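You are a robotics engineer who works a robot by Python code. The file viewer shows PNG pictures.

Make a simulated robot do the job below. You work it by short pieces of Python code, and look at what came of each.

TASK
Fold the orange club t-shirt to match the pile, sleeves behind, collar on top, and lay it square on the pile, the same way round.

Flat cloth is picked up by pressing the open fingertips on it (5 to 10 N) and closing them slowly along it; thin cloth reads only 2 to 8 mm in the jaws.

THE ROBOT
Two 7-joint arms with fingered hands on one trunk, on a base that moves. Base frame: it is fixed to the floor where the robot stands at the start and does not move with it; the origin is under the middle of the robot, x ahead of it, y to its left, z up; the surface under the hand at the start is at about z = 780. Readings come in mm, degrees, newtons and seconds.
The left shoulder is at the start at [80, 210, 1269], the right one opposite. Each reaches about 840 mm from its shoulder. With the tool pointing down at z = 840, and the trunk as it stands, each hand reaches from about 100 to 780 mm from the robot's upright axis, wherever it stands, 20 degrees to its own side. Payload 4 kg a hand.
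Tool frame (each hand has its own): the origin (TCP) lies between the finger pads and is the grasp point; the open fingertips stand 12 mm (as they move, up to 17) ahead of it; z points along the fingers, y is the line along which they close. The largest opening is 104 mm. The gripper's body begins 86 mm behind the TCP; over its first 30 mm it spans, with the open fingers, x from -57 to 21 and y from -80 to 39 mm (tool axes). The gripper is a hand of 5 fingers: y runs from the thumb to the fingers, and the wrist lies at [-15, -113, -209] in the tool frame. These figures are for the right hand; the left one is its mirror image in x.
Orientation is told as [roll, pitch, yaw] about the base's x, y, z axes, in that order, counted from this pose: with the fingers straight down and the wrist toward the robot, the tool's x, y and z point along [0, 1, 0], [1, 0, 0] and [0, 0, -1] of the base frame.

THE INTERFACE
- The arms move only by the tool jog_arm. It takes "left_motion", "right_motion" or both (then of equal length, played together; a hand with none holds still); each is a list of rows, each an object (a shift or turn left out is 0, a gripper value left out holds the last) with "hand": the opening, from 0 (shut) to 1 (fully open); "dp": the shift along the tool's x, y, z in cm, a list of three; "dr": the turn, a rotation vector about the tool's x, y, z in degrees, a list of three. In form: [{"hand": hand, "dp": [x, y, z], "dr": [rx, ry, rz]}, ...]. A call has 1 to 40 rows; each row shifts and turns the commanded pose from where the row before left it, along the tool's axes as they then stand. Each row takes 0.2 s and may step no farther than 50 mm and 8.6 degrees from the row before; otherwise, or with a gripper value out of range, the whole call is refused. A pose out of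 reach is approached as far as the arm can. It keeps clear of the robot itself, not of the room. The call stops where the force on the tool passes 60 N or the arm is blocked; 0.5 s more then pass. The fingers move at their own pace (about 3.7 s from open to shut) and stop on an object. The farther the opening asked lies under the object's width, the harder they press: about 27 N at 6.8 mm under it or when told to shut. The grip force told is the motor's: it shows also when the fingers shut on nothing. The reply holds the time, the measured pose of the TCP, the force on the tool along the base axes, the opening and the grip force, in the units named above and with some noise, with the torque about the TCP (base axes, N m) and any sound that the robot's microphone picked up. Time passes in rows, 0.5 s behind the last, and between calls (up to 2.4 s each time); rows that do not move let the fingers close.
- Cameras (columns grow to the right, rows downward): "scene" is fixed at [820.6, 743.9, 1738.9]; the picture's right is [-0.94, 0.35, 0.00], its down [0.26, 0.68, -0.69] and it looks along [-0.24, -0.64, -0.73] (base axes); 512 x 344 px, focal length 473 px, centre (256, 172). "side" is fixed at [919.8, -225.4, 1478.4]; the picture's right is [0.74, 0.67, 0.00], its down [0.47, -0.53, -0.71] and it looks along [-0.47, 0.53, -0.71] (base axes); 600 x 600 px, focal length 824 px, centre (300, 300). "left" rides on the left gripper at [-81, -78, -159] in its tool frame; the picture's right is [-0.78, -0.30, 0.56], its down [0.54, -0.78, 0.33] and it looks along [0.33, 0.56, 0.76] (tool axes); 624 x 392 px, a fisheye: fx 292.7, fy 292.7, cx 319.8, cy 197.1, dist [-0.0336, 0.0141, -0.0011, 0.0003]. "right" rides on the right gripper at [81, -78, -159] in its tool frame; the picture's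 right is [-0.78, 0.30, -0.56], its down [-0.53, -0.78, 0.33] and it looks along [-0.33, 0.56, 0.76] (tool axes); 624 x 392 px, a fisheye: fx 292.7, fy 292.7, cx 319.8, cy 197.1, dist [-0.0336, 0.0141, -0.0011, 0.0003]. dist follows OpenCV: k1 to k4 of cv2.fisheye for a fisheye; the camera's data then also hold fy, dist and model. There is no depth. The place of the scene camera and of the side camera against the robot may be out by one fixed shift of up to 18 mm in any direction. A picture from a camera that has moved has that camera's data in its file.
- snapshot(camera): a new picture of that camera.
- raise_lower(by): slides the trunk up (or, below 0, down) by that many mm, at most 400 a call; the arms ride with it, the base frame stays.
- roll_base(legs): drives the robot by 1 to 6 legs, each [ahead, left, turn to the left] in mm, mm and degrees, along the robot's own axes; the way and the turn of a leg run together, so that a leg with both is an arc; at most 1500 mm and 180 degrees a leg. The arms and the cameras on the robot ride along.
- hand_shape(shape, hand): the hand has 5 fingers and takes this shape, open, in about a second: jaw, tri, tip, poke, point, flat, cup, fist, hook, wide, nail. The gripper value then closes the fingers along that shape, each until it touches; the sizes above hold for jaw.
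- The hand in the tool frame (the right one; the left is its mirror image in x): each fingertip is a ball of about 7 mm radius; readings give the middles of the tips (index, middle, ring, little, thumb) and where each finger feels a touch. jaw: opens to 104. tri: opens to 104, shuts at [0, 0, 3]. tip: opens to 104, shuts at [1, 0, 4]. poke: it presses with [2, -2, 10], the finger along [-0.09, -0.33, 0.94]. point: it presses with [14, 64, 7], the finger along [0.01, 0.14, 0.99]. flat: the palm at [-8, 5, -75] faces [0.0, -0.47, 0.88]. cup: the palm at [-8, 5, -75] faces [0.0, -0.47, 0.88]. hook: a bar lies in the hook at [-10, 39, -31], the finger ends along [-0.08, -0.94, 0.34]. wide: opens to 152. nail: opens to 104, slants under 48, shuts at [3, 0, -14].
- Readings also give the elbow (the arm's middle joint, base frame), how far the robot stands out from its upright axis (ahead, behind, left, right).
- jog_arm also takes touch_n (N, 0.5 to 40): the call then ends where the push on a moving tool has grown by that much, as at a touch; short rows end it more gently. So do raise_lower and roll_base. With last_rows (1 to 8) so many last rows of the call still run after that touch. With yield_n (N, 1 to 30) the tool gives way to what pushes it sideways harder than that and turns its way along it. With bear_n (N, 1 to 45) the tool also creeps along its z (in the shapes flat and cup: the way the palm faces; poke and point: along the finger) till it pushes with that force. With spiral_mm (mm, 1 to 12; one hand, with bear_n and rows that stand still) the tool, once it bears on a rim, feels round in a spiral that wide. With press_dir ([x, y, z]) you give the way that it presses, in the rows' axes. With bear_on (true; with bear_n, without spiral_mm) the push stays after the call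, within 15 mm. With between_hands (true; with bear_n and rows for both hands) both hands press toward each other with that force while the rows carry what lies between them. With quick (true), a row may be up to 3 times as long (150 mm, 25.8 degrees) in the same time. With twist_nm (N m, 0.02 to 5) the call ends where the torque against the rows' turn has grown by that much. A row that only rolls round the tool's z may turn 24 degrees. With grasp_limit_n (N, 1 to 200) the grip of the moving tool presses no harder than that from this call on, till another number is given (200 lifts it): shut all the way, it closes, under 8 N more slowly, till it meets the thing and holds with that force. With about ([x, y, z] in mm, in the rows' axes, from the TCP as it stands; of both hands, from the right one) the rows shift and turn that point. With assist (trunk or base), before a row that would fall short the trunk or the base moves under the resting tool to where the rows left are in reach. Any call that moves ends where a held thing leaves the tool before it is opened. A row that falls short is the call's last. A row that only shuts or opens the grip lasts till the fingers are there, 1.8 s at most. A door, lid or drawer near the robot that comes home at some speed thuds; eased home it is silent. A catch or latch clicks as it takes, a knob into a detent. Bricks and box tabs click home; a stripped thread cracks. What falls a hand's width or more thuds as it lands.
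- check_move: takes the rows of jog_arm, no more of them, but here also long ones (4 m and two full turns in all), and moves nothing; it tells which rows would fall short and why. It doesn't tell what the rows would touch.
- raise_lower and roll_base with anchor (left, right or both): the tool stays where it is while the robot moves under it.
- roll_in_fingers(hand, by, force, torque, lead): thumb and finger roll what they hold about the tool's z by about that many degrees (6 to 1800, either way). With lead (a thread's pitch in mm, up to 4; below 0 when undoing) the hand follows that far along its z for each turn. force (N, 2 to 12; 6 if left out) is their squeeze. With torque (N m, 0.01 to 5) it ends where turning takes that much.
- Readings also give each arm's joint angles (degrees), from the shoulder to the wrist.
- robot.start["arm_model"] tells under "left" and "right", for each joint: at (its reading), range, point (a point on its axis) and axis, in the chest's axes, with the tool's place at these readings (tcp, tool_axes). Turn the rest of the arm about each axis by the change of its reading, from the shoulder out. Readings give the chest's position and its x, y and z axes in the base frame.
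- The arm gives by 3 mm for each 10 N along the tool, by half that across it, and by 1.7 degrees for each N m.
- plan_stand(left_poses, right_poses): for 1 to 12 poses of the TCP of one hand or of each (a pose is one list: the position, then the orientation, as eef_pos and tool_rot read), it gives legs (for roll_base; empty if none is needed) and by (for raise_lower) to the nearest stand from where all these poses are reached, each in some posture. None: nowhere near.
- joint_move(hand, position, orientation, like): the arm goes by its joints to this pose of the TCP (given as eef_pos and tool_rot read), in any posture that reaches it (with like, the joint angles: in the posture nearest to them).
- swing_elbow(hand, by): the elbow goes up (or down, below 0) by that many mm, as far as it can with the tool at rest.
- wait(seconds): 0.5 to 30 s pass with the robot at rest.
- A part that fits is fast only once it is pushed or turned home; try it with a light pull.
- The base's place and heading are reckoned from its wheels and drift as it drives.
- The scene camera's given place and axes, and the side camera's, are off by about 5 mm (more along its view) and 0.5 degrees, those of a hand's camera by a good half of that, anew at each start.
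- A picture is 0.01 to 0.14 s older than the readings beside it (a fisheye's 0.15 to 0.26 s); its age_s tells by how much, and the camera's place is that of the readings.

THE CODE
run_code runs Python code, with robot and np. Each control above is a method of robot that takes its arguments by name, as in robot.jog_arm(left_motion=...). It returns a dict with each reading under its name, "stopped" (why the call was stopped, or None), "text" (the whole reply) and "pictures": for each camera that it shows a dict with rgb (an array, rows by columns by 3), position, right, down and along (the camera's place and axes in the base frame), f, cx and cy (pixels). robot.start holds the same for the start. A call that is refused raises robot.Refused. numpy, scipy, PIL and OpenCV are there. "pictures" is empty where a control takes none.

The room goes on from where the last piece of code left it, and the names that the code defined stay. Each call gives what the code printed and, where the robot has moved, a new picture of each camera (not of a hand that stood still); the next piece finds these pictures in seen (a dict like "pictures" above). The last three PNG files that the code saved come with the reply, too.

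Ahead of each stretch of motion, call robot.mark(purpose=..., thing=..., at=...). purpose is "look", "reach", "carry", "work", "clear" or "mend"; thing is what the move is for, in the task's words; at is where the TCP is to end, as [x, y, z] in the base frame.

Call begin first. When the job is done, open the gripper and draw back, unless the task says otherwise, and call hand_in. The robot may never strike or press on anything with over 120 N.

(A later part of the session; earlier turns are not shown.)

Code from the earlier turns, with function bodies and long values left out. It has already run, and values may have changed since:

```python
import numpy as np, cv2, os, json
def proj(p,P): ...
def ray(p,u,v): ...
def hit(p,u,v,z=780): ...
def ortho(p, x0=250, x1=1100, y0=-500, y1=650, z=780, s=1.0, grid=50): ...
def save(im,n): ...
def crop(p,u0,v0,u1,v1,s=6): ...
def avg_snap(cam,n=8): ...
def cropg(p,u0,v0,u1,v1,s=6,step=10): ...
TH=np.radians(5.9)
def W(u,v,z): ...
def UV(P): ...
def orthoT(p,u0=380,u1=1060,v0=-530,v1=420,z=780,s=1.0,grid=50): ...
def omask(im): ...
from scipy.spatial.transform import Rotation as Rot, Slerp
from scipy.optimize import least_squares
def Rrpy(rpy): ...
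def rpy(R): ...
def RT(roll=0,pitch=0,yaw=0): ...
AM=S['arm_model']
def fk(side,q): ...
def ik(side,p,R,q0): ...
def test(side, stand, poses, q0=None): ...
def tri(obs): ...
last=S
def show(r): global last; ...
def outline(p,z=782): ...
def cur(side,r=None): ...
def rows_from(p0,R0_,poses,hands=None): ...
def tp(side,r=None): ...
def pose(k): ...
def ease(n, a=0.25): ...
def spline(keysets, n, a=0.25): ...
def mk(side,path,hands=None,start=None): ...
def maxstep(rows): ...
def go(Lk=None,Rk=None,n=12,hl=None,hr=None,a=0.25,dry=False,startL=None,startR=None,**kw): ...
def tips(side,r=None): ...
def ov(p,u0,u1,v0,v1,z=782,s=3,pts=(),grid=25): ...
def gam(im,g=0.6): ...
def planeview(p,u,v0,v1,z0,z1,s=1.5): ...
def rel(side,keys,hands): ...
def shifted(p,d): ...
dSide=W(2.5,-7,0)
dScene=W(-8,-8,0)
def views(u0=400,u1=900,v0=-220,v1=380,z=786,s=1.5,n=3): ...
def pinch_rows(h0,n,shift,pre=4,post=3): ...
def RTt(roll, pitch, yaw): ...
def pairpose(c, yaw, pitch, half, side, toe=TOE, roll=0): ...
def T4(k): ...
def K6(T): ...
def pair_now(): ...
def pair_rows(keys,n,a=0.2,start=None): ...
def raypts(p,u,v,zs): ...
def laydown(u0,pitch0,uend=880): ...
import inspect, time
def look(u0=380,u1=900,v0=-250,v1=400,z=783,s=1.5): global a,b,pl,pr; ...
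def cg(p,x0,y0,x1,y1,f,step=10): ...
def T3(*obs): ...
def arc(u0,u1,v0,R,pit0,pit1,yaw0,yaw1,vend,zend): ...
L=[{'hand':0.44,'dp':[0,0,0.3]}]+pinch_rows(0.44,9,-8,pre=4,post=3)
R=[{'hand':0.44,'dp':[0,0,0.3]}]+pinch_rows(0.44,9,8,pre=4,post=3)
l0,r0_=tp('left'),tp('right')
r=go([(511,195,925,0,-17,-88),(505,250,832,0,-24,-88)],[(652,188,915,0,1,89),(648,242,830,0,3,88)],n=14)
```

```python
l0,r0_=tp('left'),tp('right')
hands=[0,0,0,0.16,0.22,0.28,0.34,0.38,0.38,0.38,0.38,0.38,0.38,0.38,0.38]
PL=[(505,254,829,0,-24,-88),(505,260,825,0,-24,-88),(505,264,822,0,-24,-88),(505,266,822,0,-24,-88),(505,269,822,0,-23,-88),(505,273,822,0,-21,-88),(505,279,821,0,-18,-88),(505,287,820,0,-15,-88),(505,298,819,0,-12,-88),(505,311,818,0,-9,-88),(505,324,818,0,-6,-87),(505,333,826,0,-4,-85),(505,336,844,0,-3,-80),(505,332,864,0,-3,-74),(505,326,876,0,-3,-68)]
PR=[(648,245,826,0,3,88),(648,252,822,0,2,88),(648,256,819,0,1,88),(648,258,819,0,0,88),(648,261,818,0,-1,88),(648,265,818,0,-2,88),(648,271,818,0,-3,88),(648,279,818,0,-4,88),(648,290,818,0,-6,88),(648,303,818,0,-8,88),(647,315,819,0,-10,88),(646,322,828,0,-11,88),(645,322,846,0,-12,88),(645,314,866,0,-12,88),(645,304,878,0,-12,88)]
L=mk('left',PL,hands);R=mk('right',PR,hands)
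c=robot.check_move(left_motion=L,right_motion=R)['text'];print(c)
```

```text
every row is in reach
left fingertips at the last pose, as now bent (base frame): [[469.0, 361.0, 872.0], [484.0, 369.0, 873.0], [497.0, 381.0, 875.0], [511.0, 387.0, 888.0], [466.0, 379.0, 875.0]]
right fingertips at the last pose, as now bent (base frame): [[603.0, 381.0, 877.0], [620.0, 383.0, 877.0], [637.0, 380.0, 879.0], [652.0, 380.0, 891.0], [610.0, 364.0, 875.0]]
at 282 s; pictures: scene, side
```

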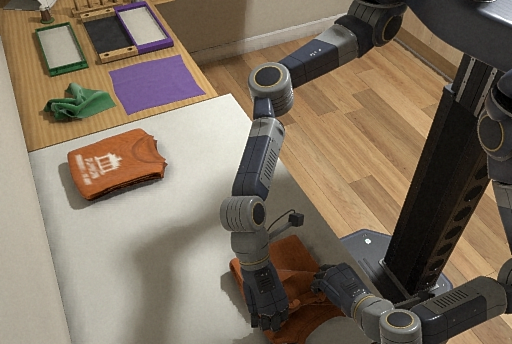

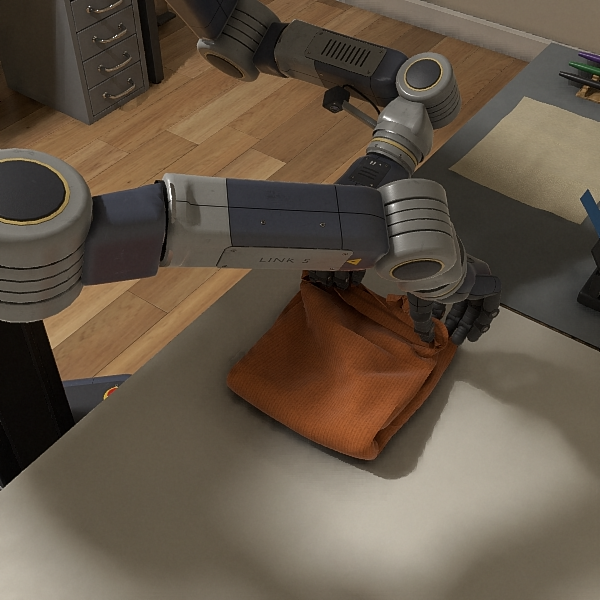

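```python
r=robot.jog_arm(left_motion=L[:3],right_motion=R[:3]);show(r)
robot.mark(purpose='clear',thing='orange club t-shirt',at=list(W(505,326,876)))
L2=mk('left',PL[3:],hands[3:]);R2=mk('right',PR[3:],hands[3:])
r=robot.jog_arm(left_motion=L2,right_motion=R2);show(r)
look(420,760,-20,380,795,2.5)
```

```text
t 283.0 stopped None
left UVZ [504.7 263.6 821.7] rpy [  0.  -24.6 -88.2] F [0.8, -3.2, -0.2] w 10.8 g 14.1 q [78.8, 37.2, -79.7, 82.7, 98.0, -89.3, -89.4] elb [211. 460. 948.]
right UVZ [647.6 256.  818.3] rpy [ 0.1  1.1 88. ] F [0.1, 0.2, -1.6] w 12.0 g 13.7 q [-15.9, 72.8, -88.7, 30.6, 109.6, -51.1, -54.7] elb [ 472.  -82. 1101.]
base [102.4, 87.6, 5.6] chest [ 115.   73. 1190.]
t 285.8 stopped None
left UVZ [504.6 325.4 876.7] rpy [  0.2  -2.9 -67.8] F [0.0, -1.1, -0.1] w 37.3 g 0.1 q [86.3, 46.0, -79.4, 104.2, 81.6, -85.6, -56.6] elb [190. 495. 979.]
right UVZ [645.9 303.5 878.4] rpy [  0.1 -11.9  88.2] F [0.2, -0.9, -1.4] w 36.8 g 0.2 q [-14.3, 73.8, -83.0, 35.2, 115.6, -46.8, -58.4] elb [ 474.  -89. 1104.]
base [102.4, 87.6, 5.6] chest [ 115.   73. 1190.]
at 286 s; pictures: scene, right, left, side, a.png, b.png, c.png
```

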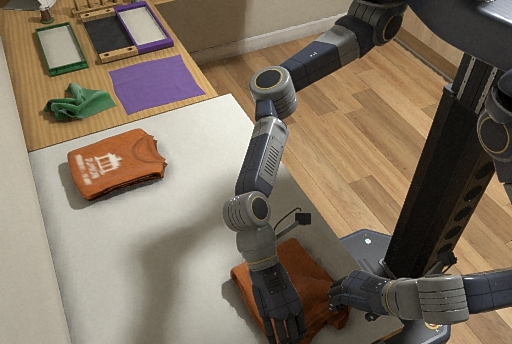

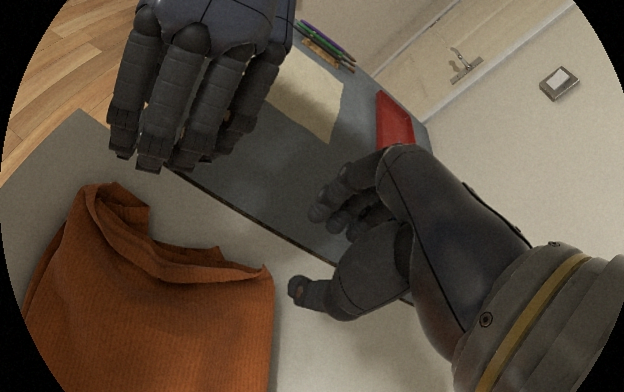

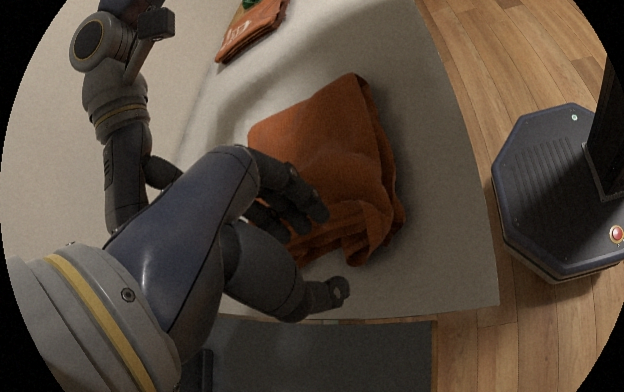

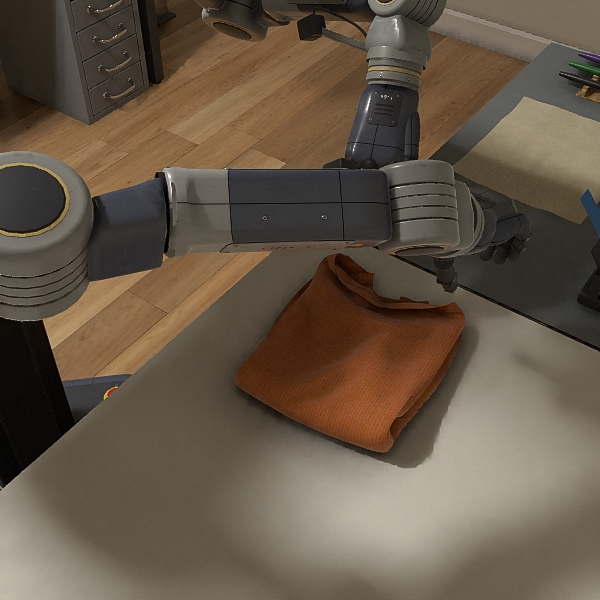

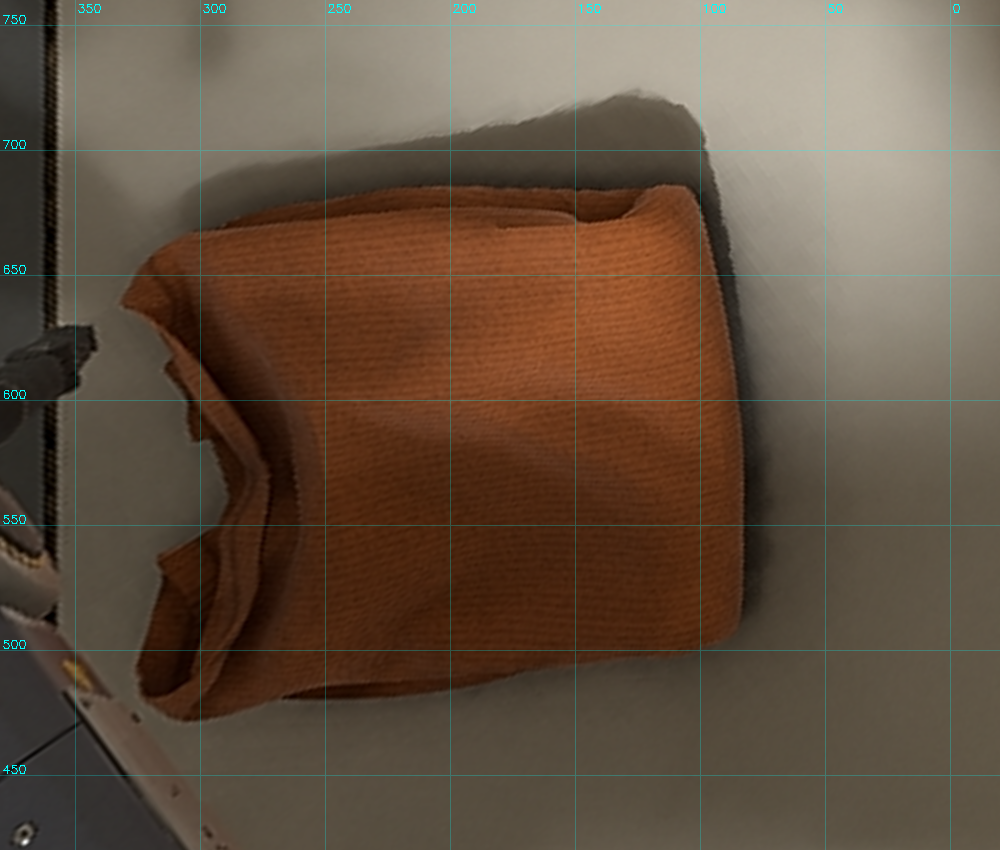

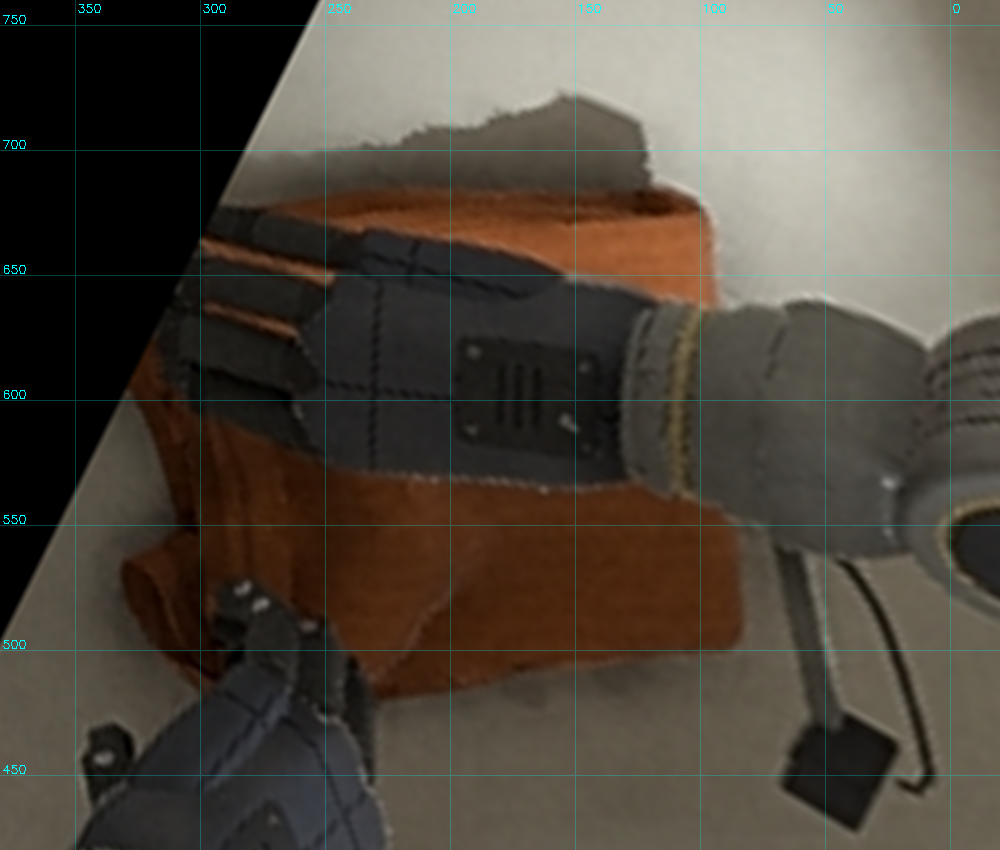

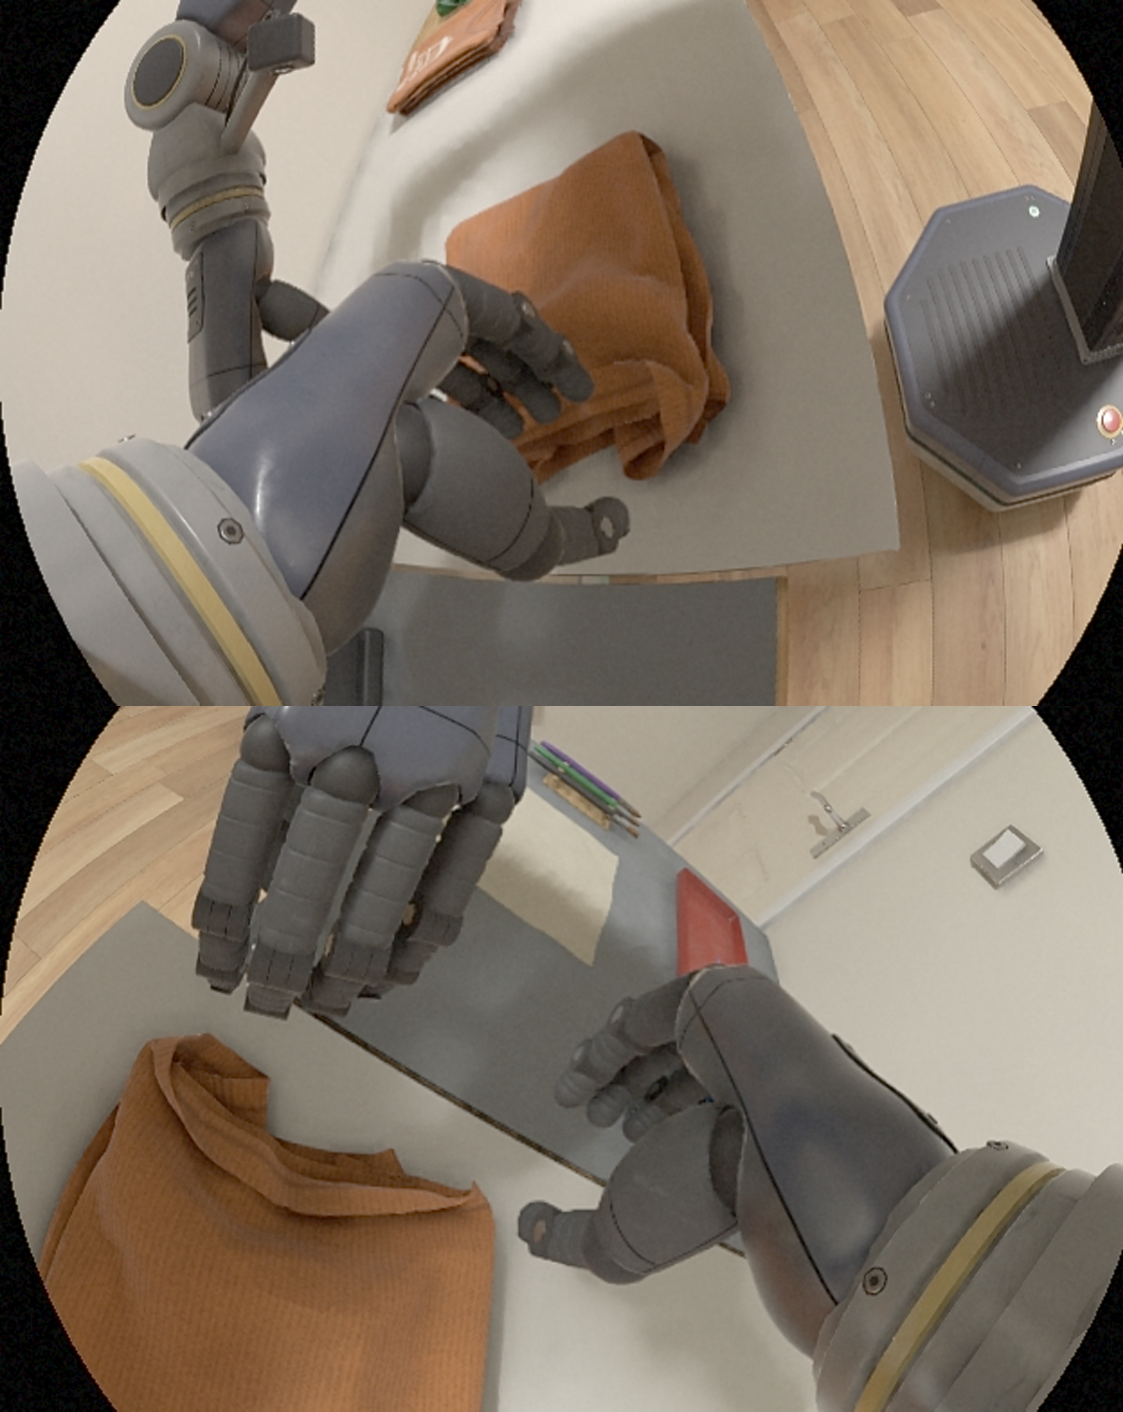

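```python
b_=shifted(avg_snap('scene',10),dScene);a_=shifted(avg_snap('side',10),dSide);pl=avg_snap('left',6);pr=avg_snap('right',6)
save(gam(orthoT(b_,660,990,-490,-200,815,3,25)),'a.png')
save(cg(a_,220,240,480,470,4.5,20),'b.png')
save(cg(pl,230,55,430,280,5,20),'c.png')
```

```text
at 286 s; pictures: a.png, b.png, c.png
```

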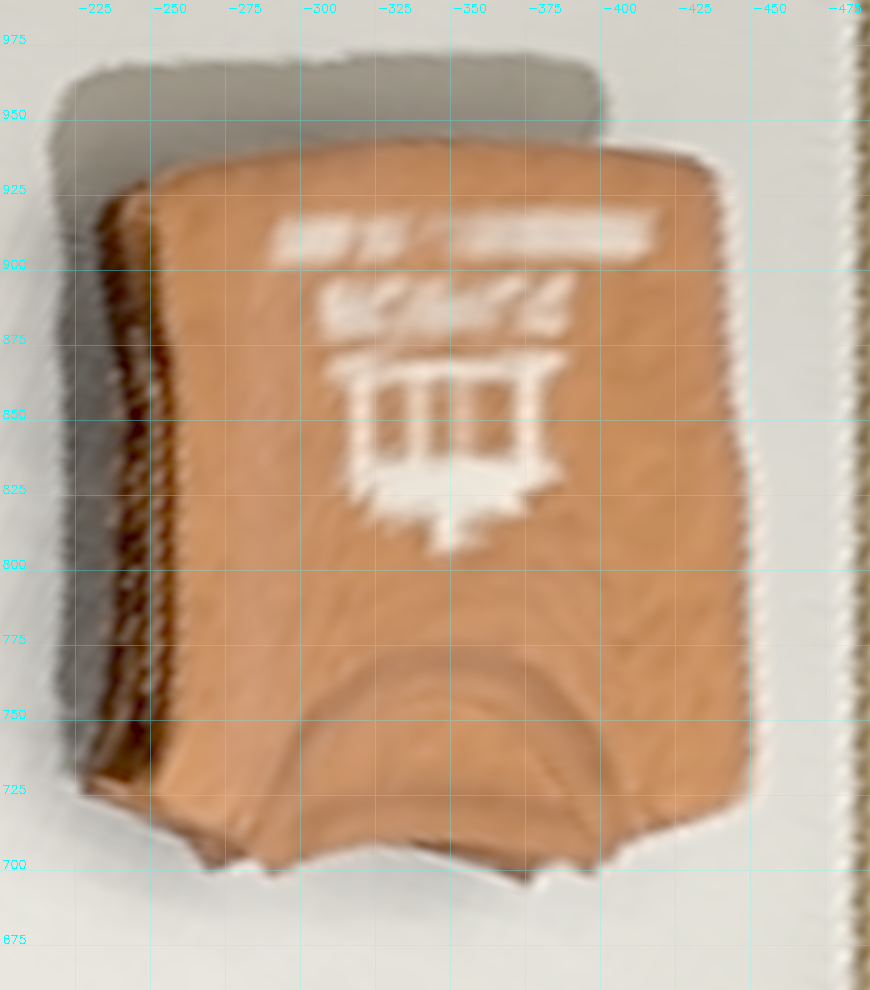

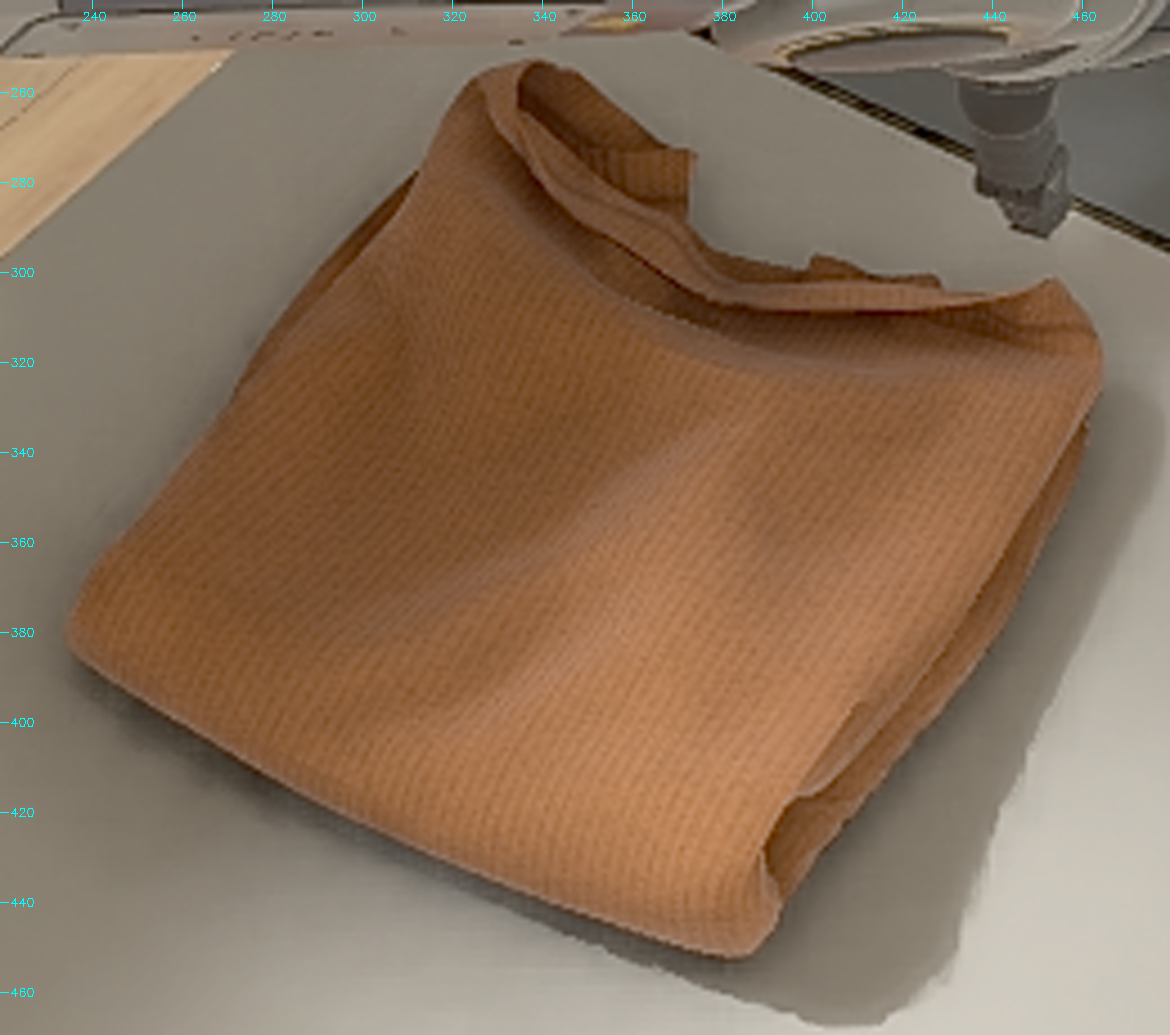

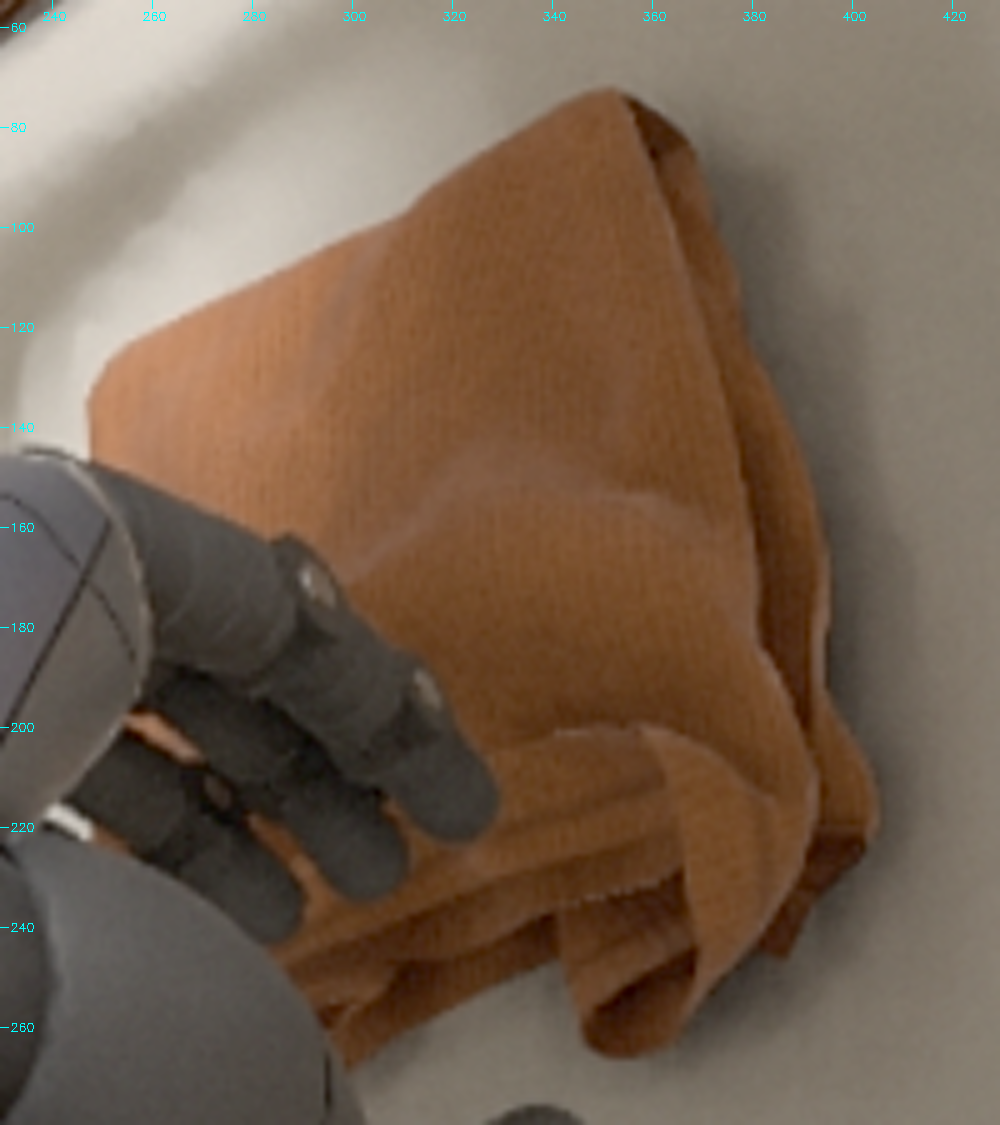

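```python
def hp(c,yaw,pitch,half,side,toe=10,roll=8):
    sg=1 if side=='left' else -1
    y=np.radians(yaw)
    p=np.array(c,float)+sg*half*np.array([-np.sin(y),np.cos(y),0])
    return np.r_[p,-sg*roll,pitch,yaw-sg*toe]
def tochest(k,st):
    Rz=Rot.from_euler('z',-st[2],degrees=True).as_matrix()
    return Rz@(np.array(k[:3])-[st[0],st[1],st[3]]),Rz@Rrpy(k[3:6])
def ik2(side,p,R,q0,m=8):
    M=AM[side];lo=np.array(M['range'])[:,0]+m;hi=np.array(M['range'])[:,1]-m
    lo[3]=18
    q0=np.clip(q0,lo+.1,hi-.1)
    def f(q):
        a,b,_=fk(side,q);return np.r_[a-p,3*np.degrees(Rot.from_matrix(b@R.T).as_rotvec()),0.01*(q-q0)]
    r=least_squares(f,q0,bounds=(lo,hi),max_nfev=30,xtol=1e-3,ftol=1e-3);return r.x,np.linalg.norm(r.fun[:6])
Q0={'left':np.array([35,55,-100,100,15,-70,70.]),'right':np.array([45,68,-100,85,45,-60,30.])}
def evalstand(st,seq,verbose=False):
    worst=0
    for s in('left','right'):
        q=Q0[s].copy()
        for (c,yaw,pitch) in seq:
            p,R=tochest(hp(c,yaw,pitch,68,s),st);q,e=ik2(s,p,R,q);worst=max(worst,e)
            if verbose:
                el=fk(s,q)[2][3];el=Rot.from_euler('z',st[2],degrees=True).apply(el)+[st[0],st[1],st[3]]
                print(s,c,yaw,pitch,'err %.1f'%e,np.round(q).astype(int),'elbow',np.round(el))
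    return worst
grasp=[((591,115,797),94,-13),((591,125,795),94,-32),((591,110,950),94,-20),((600,60,1060),85,-12)]
lay=[((640,-150,1060),40,-12),((650,-345,1020),0,-12),((800,-345,975),0,-15),((920,-345,840),0,-18),((960,-345,845),0,-18)]
t0=time.time()
res=[]
for U in (170,230,260):
  for V in (-170,-240,-310):
    for H in (15,25,35,45):
      for Z in (1130,):
        st=(U,V,H,Z);res.append((st,round(evalstand(st,grasp),1),round(evalstand(st,lay),1)))
for x in res: print(x)
print(time.time()-t0)
```

```text
((170, -170, 15, 1130), np.float64(48.4), np.float64(74.1))
((170, -170, 25, 1130), np.float64(0.1), np.float64(106.4))
((170, -170, 35, 1130), np.float64(0.1), np.float64(136.9))
((170, -170, 45, 1130), np.float64(0.2), np.float64(164.7))
((170, -240, 15, 1130), np.float64(27.5), np.float64(52.8))
((170, -240, 25, 1130), np.float64(20.2), np.float64(85.5))
((170, -240, 35, 1130), np.float64(0.1), np.float64(117.0))
((170, -240, 45, 1130), np.float64(0.0), np.float64(146.2))
((170, -310, 15, 1130), np.float64(51.2), np.float64(37.8))
((170, -310, 25, 1130), np.float64(26.8), np.float64(70.5))
((170, -310, 35, 1130), np.float64(3.6), np.float64(102.7))
((170, -310, 45, 1130), np.float64(0.1), np.float64(133.2))
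((230, -170, 15, 1130), np.float64(60.0), np.float64(26.4))
((230, -170, 25, 1130), np.float64(22.1), np.float64(56.9))
((230, -170, 35, 1130), np.float64(1.1), np.float64(86.0))
((230, -170, 45, 1130), np.float64(0.1), np.float64(112.6))
((230, -240, 15, 1130), np.float64(40.2), np.float64(4.8))
((230, -240, 25, 1130), np.float64(31.0), np.float64(35.4))
((230, -240, 35, 1130), np.float64(0.0), np.float64(65.4))
((230, -240, 45, 1130), np.float64(0.0), np.float64(130.0))
((230, -310, 15, 1130), np.float64(25.8), np.float64(6.4))
((230, -310, 25, 1130), np.float64(6.4), np.float64(21.7))
((230, -310, 35, 1130), np.float64(0.1), np.float64(50.9))
((230, -310, 45, 1130), np.float64(0.1), np.float64(80.9))
((260, -170, 15, 1130), np.float64(69.7), np.float64(18.3))
((260, -170, 25, 1130), np.float64(25.1), np.float64(54.7))
((260, -170, 35, 1130), np.float64(22.5), np.float64(83.1))
((260, -170, 45, 1130), np.float64(0.0), np.float64(97.0))
((260, -240, 15, 1130), np.float64(49.3), np.float64(14.9))
((260, -240, 25, 1130), np.float64(37.5), np.float64(24.7))
((260, -240, 35, 1130), np.float64(0.0), np.float64(85.0))
((260, -240, 45, 1130), np.float64(0.2), np.float64(137.7))
((260, -310, 15, 1130), np.float64(28.2), np.float64(22.0))
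((260, -310, 25, 1130), np.float64(16.0), np.float64(36.3))
((260, -310, 35, 1130), np.float64(0.0), np.float64(47.4))
((260, -310, 45, 1130), np.float64(0.0), np.float64(90.8))
14.087029457092285
at 286 s; pictures: none, as the robot has not moved
```

```python
for Z in (1190,1150):
    print('--- S1',Z);evalstand((170,-220,42,Z),[((591,70,880),94,-13)]+grasp[:3]+[((600,60,1060),85,-15),((560,60,1060),42,-15)],True)
    print('--- S2',Z);evalstand((195,-345,0,Z),[((660,-345,1060),0,-15)]+lay[1:],True)
print(AM['right']['range'])
```

```text
--- S1 1190
left (591, 70, 880) 94 -13 err 0.1 [ -41   27  -16   88  -45 -107   83] elbow [209.  -5. 915.]
left (591, 115, 797) 94 -13 err 0.0 [-36  20 -15  80 -45 -91  89] elbow [174.   2. 903.]
left (591, 125, 795) 94 -32 err 0.0 [-37  19 -22  70 -62 -91 100] elbow [169.   2. 901.]
left (591, 110, 950) 94 -20 err 0.0 [ -41   31  -12   92  -54 -107   70] elbow [227.  -7. 924.]
left (600, 60, 1060) 85 -15 err 0.0 [ -62   48   13   97  -65 -107   44] elbow [285. -90. 976.]
left (560, 60, 1060) 42 -15 err 0.0 [ -48   43   26  117  -19 -101   -2] elbow [276. -43. 958.]
right (591, 70, 880) 94 -13 err 0.0 [ 42  60 -75  69  98 -60 -49] elbow [ 626. -344. 1035.]
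right (591, 115, 797) 94 -13 err 0.0 [ 29  55 -74  50 102 -53 -62] elbow [ 611. -290. 1015.]
right (591, 125, 795) 94 -32 err 0.0 [ 29  46 -60  43 116 -57 -88] elbow [ 576. -294.  974.]
right (591, 110, 950) 94 -20 err 0.0 [ 37  62 -66  68 100 -62 -47] elbow [ 631. -318. 1043.]
right (600, 60, 1060) 85 -15 err 0.0 [ 47  74 -63  83  97 -69 -22] elbow [ 653. -365. 1099.]
right (560, 60, 1060) 42 -15 err 0.0 [ 52  73 -70 123  48 -78  53] elbow [ 646. -393. 1095.]
--- S2 1190
left (660, -345, 1060) 0 -15 err 0.0 [ 39  70 -68 124  40 -88  59] elbow [ 477.   54. 1080.]
left (650, -345, 1020) 0 -12 err 0.0 [ 41  65 -74 124  36 -86  59] elbow [ 462.   55. 1057.]
left (800, -345, 975) 0 -15 err 0.0 [ 35  66 -76  93  35 -61  48] elbow [ 485.   34. 1063.]
left (920, -345, 840) 0 -18 err 0.0 [ 18  60 -75  50  35 -28  37] elbow [ 511.  -38. 1036.]
left (960, -345, 845) 0 -18 err 0.0 [ 10  64 -72  34  50 -23  22] elbow [ 533.  -72. 1056.]
right (660, -345, 1060) 0 -15 err 0.0 [ 42  79 -74 123  45 -82  67] elbow [ 479. -766. 1127.]
right (650, -345, 1020) 0 -12 err 0.0 [ 43  75 -80 124  41 -80  68] elbow [ 470. -768. 1108.]
right (800, -345, 975) 0 -15 err 0.0 [ 36  72 -83  93  38 -57  55] elbow [ 493. -738. 1097.]
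right (920, -345, 840) 0 -18 err 0.0 [ 19  64 -86  50  37 -26  45] elbow [ 522. -661. 1059.]
right (960, -345, 845) 0 -18 err 0.0 [ 10  67 -82  34  55 -21  28] elbow [ 541. -624. 1073.]
--- S1 1150
left (591, 70, 880) 94 -13 err 0.0 [ -53   31    0   91  -54 -107   73] elbow [221. -38. 882.]
left (591, 115, 797) 94 -13 err 0.0 [-48  22   2  85 -50 -93  80] elbow [182. -23. 865.]
left (591, 125, 795) 94 -32 err 0.0 [-49  19  -4  76 -68 -90  92] elbow [167. -22. 861.]
left (591, 110, 950) 94 -20 err 0.0 [ -50   36    0   94  -61 -106   62] elbow [246. -36. 896.]
left (600, 60, 1060) 85 -15 err 0.0 [ -65   56   16   95  -70 -107   38] elbow [ 305. -109.  966.]
left (560, 60, 1060) 42 -15 err 0.0 [ -54   54   32  115  -28 -104  -10] elbow [315. -72. 962.]
right (591, 70, 880) 94 -13 err 0.0 [ 43  65 -75  72 101 -61 -44] elbow [ 638. -348. 1018.]
right (591, 115, 797) 94 -13 err 0.0 [ 32  59 -75  56 101 -55 -55] elbow [ 623. -298.  991.]
right (591, 125, 795) 94 -32 err 0.0 [ 33  48 -63  51 113 -56 -80] elbow [ 585. -307.  942.]
right (591, 110, 950) 94 -20 err 0.0 [ 37  67 -66  70 102 -63 -42] elbow [ 643. -319. 1027.]
right (600, 60, 1060) 85 -15 err 0.0 [ 46  80 -61  82 100 -71 -20] elbow [ 661. -362. 1089.]
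right (560, 60, 1060) 42 -15 err 0.0 [ 49  79 -62 121  55 -83  53] elbow [ 656. -381. 1081.]
--- S2 1150
left (660, -345, 1060) 0 -15 err 0.0 [ 35  74 -58 122  46 -94  58] elbow [ 496.   41. 1057.]
left (650, -345, 1020) 0 -12 err 0.0 [ 36  67 -63 124  41 -94  57] elbow [ 482.   38. 1024.]
left (800, -345, 975) 0 -15 err 0.0 [ 32  66 -67  94  37 -68  44] elbow [ 493.   23. 1023.]
left (920, -345, 840) 0 -18 err 0.0 [ 19  60 -68  55  35 -35  32] elbow [509. -36. 995.]
left (960, -345, 845) 0 -18 err 0.0 [ 11  65 -65  40  45 -31  22] elbow [ 532.  -65. 1017.]
right (660, -345, 1060) 0 -15 err 0.0 [ 40  85 -66 122  52 -85  66] elbow [ 489. -762. 1114.]
right (650, -345, 1020) 0 -12 err 0.0 [ 40  78 -71 123  48 -86  66] elbow [ 483. -760. 1081.]
right (800, -345, 975) 0 -15 err 0.0 [ 35  76 -78  94  43 -61  53] elbow [ 500. -738. 1076.]
right (920, -345, 840) 0 -18 err 0.0 [ 20  66 -81  55  39 -32  42] elbow [ 522. -670. 1027.]
right (960, -345, 845) 0 -18 err 0.0 [ 13  69 -78  40  52 -27  29] elbow [ 541. -636. 1042.]
[[-107.0, 107.0], [-66.0, 124.0], [-147.0, 147.0], [2.0, 147.0], [-164.0, 164.0], [-115.0, 115.0], [-172.0, 172.0]]
at 286 s; pictures: none, as the robot has not moved
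```

```python
seq1=[((591,75,880),94,-13),((591,115,797),94,-13),((591,125,795),94,-32),((591,125,900),94,-24),((600,115,1020),90,-18),((620,80,1050),75,-15)]
for st in ((170,-260,50,1190),(190,-280,55,1190),(200,-300,60,1190),(170,-230,55,1190)):
    print('--- S1',st);evalstand(st,seq1,True)
```

```text
--- S1 (170, -260, 50, 1190)
left (591, 75, 880) 94 -13 err 0.1 [ -20   39  -49   82  -23 -107   91] elbow [207.  35. 949.]
left (591, 115, 797) 94 -13 err 0.0 [-12  35 -57  73 -22 -93  98] elbow [178.  47. 938.]
left (591, 125, 795) 94 -32 err 0.0 [-15  36 -69  64 -34 -96 110] elbow [187.  47. 943.]
left (591, 125, 900) 94 -24 err 0.0 [ -11   42  -62   82  -26 -105   93] elbow [201.  70. 963.]
left (600, 115, 1020) 90 -18 err 0.0 [ -33   46  -20   89  -40 -107   60] elbow [251.  -3. 967.]
left (620, 80, 1050) 75 -15 err 0.0 [ -33   50  -17   92  -28 -104   48] elbow [264.   4. 982.]
right (591, 75, 880) 94 -13 err 0.0 [ 48  61 -77  69  98 -57 -46] elbow [ 642. -346. 1040.]
right (591, 115, 797) 94 -13 err 0.0 [ 36  56 -76  51 103 -51 -60] elbow [ 625. -296. 1018.]
right (591, 125, 795) 94 -32 err 0.0 [ 36  46 -62  44 116 -54 -87] elbow [ 588. -303.  974.]
right (591, 125, 900) 94 -24 err 0.0 [ 41  56 -65  62 101 -56 -56] elbow [ 624. -314. 1013.]
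right (600, 115, 1020) 90 -18 err 0.0 [ 43  71 -64  72  96 -63 -32] elbow [ 662. -319. 1082.]
right (620, 80, 1050) 75 -15 err 0.0 [ 50  68 -57  87  80 -69  -9] elbow [ 655. -355. 1065.]
--- S1 (190, -280, 55, 1190)
left (591, 75, 880) 94 -13 err 0.1 [ -16   42  -59   83  -16 -106   94] elbow [203.  39. 962.]
left (591, 115, 797) 94 -13 err 0.0 [ -9  38 -65  73 -16 -91 100] elbow [176.  44. 950.]
left (591, 125, 795) 94 -32 err 0.0 [-13  39 -77  65 -29 -94 112] elbow [187.  43. 955.]
left (591, 125, 900) 94 -24 err 0.0 [  -9   46  -69   82  -20 -103   95] elbow [196.  68. 977.]
left (600, 115, 1020) 90 -18 err 0.0 [ -28   47  -29   89  -32 -107   62] elbow [246.   7. 975.]
left (620, 80, 1050) 75 -15 err 0.0 [ -27   51  -25   92  -20 -104   51] elbow [257.  15. 989.]
right (591, 75, 880) 94 -13 err 0.0 [ 54  59 -78  75  94 -56 -41] elbow [ 663. -352. 1032.]
right (591, 115, 797) 94 -13 err 0.0 [ 43  54 -77  57  98 -49 -54] elbow [ 645. -305. 1008.]
right (591, 125, 795) 94 -32 err 0.0 [ 43  42 -63  51 112 -51 -83] elbow [ 602. -314.  962.]
right (591, 125, 900) 94 -24 err 0.0 [ 46  52 -64  68  95 -55 -51] elbow [ 639. -319.  999.]
right (600, 115, 1020) 90 -18 err 0.0 [ 46  66 -60  77  89 -65 -26] elbow [ 678. -314. 1060.]
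right (620, 80, 1050) 75 -15 err 0.0 [ 56  67 -59  92  78 -68  -4] elbow [ 680. -360. 1065.]
--- S1 (200, -300, 60, 1190)
left (591, 75, 880) 94 -13 err 0.1 [ -12   54  -76   81    2 -103  103] elbow [ 203.   64. 1011.]
left (591, 115, 797) 94 -13 err 0.0 [ -8  49 -81  70  -1 -88 107] elbow [181.  62. 993.]
left (591, 125, 795) 94 -32 err 0.0 [-14  48 -91  63 -15 -93 118] elbow [199.  48. 992.]
left (591, 125, 900) 94 -24 err 0.0 [  -8   56  -81   80   -6 -101  102] elbow [ 195.   79. 1021.]
left (600, 115, 1020) 90 -18 err 0.0 [ -19   55  -46   87  -15 -107   71] elbow [ 228.   38. 1007.]
left (620, 80, 1050) 75 -15 err 0.0 [ -18   58  -42   89   -4 -102   60] elbow [ 233.   47. 1021.]
right (591, 75, 880) 94 -13 err 0.0 [ 59  59 -80  78  93 -54 -39] elbow [ 678. -355. 1034.]
right (591, 115, 797) 94 -13 err 0.0 [ 48  53 -79  60  96 -47 -52] elbow [ 659. -309. 1008.]
right (591, 125, 795) 94 -32 err 0.0 [ 49  41 -66  54 111 -49 -82] elbow [ 613. -321.  959.]
right (591, 125, 900) 94 -24 err 0.0 [ 52  51 -66  71  93 -54 -49] elbow [ 651. -322.  996.]
right (600, 115, 1020) 90 -18 err 0.0 [ 52  66 -61  80  88 -63 -24] elbow [ 693. -318. 1061.]
right (620, 80, 1050) 75 -15 err 0.0 [ 61  68 -61  95  77 -67  -1] elbow [ 695. -363. 1067.]
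--- S1 (170, -230, 55, 1190)
left (591, 75, 880) 94 -13 err 0.0 [ -32   40  -45   78  -24 -107   93] elbow [207.  38. 953.]
left (591, 115, 797) 94 -13 err 0.0 [-23  37 -55  69 -21 -94 101] elbow [181.  59. 945.]
left (591, 125, 795) 94 -32 err 0.0 [-27  38 -65  59 -33 -97 111] elbow [190.  53. 948.]
left (591, 125, 900) 94 -24 err 0.0 [ -23   43  -58   78  -27 -106   94] elbow [202.  74. 966.]
left (600, 115, 1020) 90 -18 err 0.0 [ -43   47  -18   85  -42 -107   62] elbow [246.   3. 974.]
left (620, 80, 1050) 75 -15 err 0.0 [ -42   51  -16   88  -31 -103   50] elbow [258.   9. 987.]
right (591, 75, 880) 94 -13 err 0.0 [ 64  61 -83  78 100 -57 -47] elbow [ 642. -346. 1041.]
right (591, 115, 797) 94 -13 err 0.0 [ 53  54 -83  62 101 -51 -58] elbow [ 630. -299. 1013.]
right (591, 125, 795) 94 -32 err 0.0 [ 54  43 -71  55 115 -55 -85] elbow [ 586. -304.  965.]
right (591, 125, 900) 94 -24 err 0.0 [ 56  53 -70  72 100 -58 -54] elbow [ 621. -312. 1003.]
right (600, 115, 1020) 90 -18 err 0.0 [ 57  68 -65  82  97 -65 -30] elbow [ 662. -314. 1070.]
right (620, 80, 1050) 75 -15 err 0.0 [ 67  70 -63  95  87 -67 -10] elbow [ 656. -363. 1078.]
at 286 s; pictures: none, as the robot has not moved
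```

```python
def stand_now():
    x,y,h=last['robot x, y, heading'];p=UV(np.array([x,y,0.]));return np.array([p[0],p[1],h-np.degrees(TH)])
def leg_to(S):
    s0=stand_now();th=np.radians(S[2]-s0[2]);d=np.array(S[:2])-s0[:2]
    a=-np.radians(s0[2])-th/2
    v=np.array([[np.cos(a),-np.sin(a)],[np.sin(a),np.cos(a)]])@d/(np.sinc(th/2/np.pi))
    return [float(v[0]),float(v[1]),float(np.degrees(th))]
def relstand(k,Sfrom,Sto):
    # pose k when standing at Sfrom -> same arm posture when standing at Sto
    dth=Sto[2]-Sfrom[2];R=Rot.from_euler('z',dth,degrees=True).as_matrix()[:2,:2]
    k=np.array(k,float).copy();k[:2]=R@(k[:2]-np.array(Sfrom[:2]))+np.array(Sto[:2]);k[5]+=dth;return k
S0=stand_now();S1=np.array([180,-285,56.]);print(S0,leg_to(S1))
TOE_L,TOE_R=14,6
def hp2(c,yaw,pitch,side,half=68):
    return hp(c,yaw,pitch,half,side,toe=TOE_L if side=='left' else TOE_R,roll=8)
pre={s:relstand(hp2((591,75,870),94,-13,s),S1,S0) for s in('left','right')}
print(pre)
Lk=[(520,200,895,-2,-6,-35),pre['left']];Rk=[(680,120,900,3,-12,72),pre['right']]
go(Lk,Rk,n=20,hl=0.6,hr=0.6,dry=True)
```

```text
[110.8621947   76.61001101  -0.3       ] [-112.26152137996633, -366.5958617068945, 56.3]
{'left': array([596.82289961, -11.77593906, 870.        ,  -8.        ,
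       -13.        ,  23.7       ]), 'right': array([ 679.99057708, -119.38233954,  870.        ,    8.        ,
        -13.        ,   43.7       ])}
left max step (np.float64(26.7), np.float64(6.8))
right max step (np.float64(26.5), np.float64(3.2))
every row is in reach
at 286 s; pictures: scene, side
```

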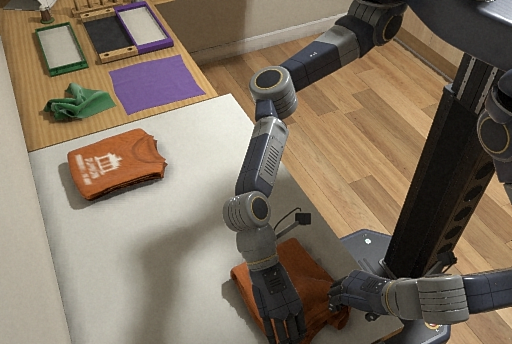

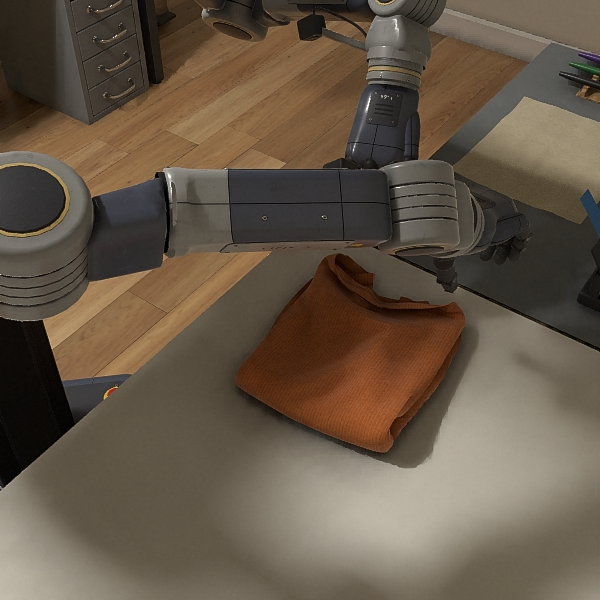

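```python
robot.mark(purpose='reach',thing='orange club t-shirt',at=list(W(523,110,797)))
r=go(Lk,Rk,n=20,hl=0.6,hr=0.6)
pre_l=avg_snap('left',4);pre_r=avg_snap('right',4);pre_side=shifted(avg_snap('side',6),dSide);pre_scene=shifted(avg_snap('scene',6),dScene);pre_last=last
r=robot.roll_base(legs=[leg_to(S1)]);show(r);print(stand_now())
look(420,760,-20,380,795,2.5)
```

```text
left max step (np.float64(26.7), np.float64(6.8))
right max step (np.float64(26.5), np.float64(3.2))
every row is in reach
t 290.9 stopped None
left UVZ [597.3 -11.8 868.3] rpy [ -7.6 -13.2  23.3] F [-2.1, -2.2, 2.7] w 63.7 g 0.1 q [-14.7, 40.5, -59.2, 83.5, -16.9, -100.5, 90.1] elb [380. 248. 954.]
right UVZ [ 677.6 -118.6  868.6] rpy [  8.1 -13.4  43.5] F [-0.2, -0.8, 0.2] w 62.8 g 0.1 q [57.4, 70.0, -96.2, 77.6, 108.6, -39.1, -39.9] elb [ 324. -389. 1089.]
base [102.4, 87.6, 5.6] chest [ 115.   70. 1189.]
t 294.3 stopped None
left UVZ [518.9  69.1 868.3] rpy [ -7.6 -13.2  79.3] F [1.1, -1.1, -0.1] w 63.7 g 0.1 q [-14.8, 40.5, -59.2, 83.5, -16.9, -100.6, 90.1] elb [181.  34. 954.]
right UVZ [652.8  76.1 868.7] rpy [  8.1 -13.5  99.5] F [1.3, -0.7, 0.5] w 62.8 g 0.0 q [57.4, 70.0, -96.1, 77.6, 108.6, -39.1, -40.0] elb [ 679. -369. 1089.]
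base [208.0, -267.0, 61.4] chest [ 181. -284. 1189.]
[ 179.45257864 -286.96649982   55.5       ]
at 294 s; pictures: scene, right, left, side, a.png, b.png, c.png
```

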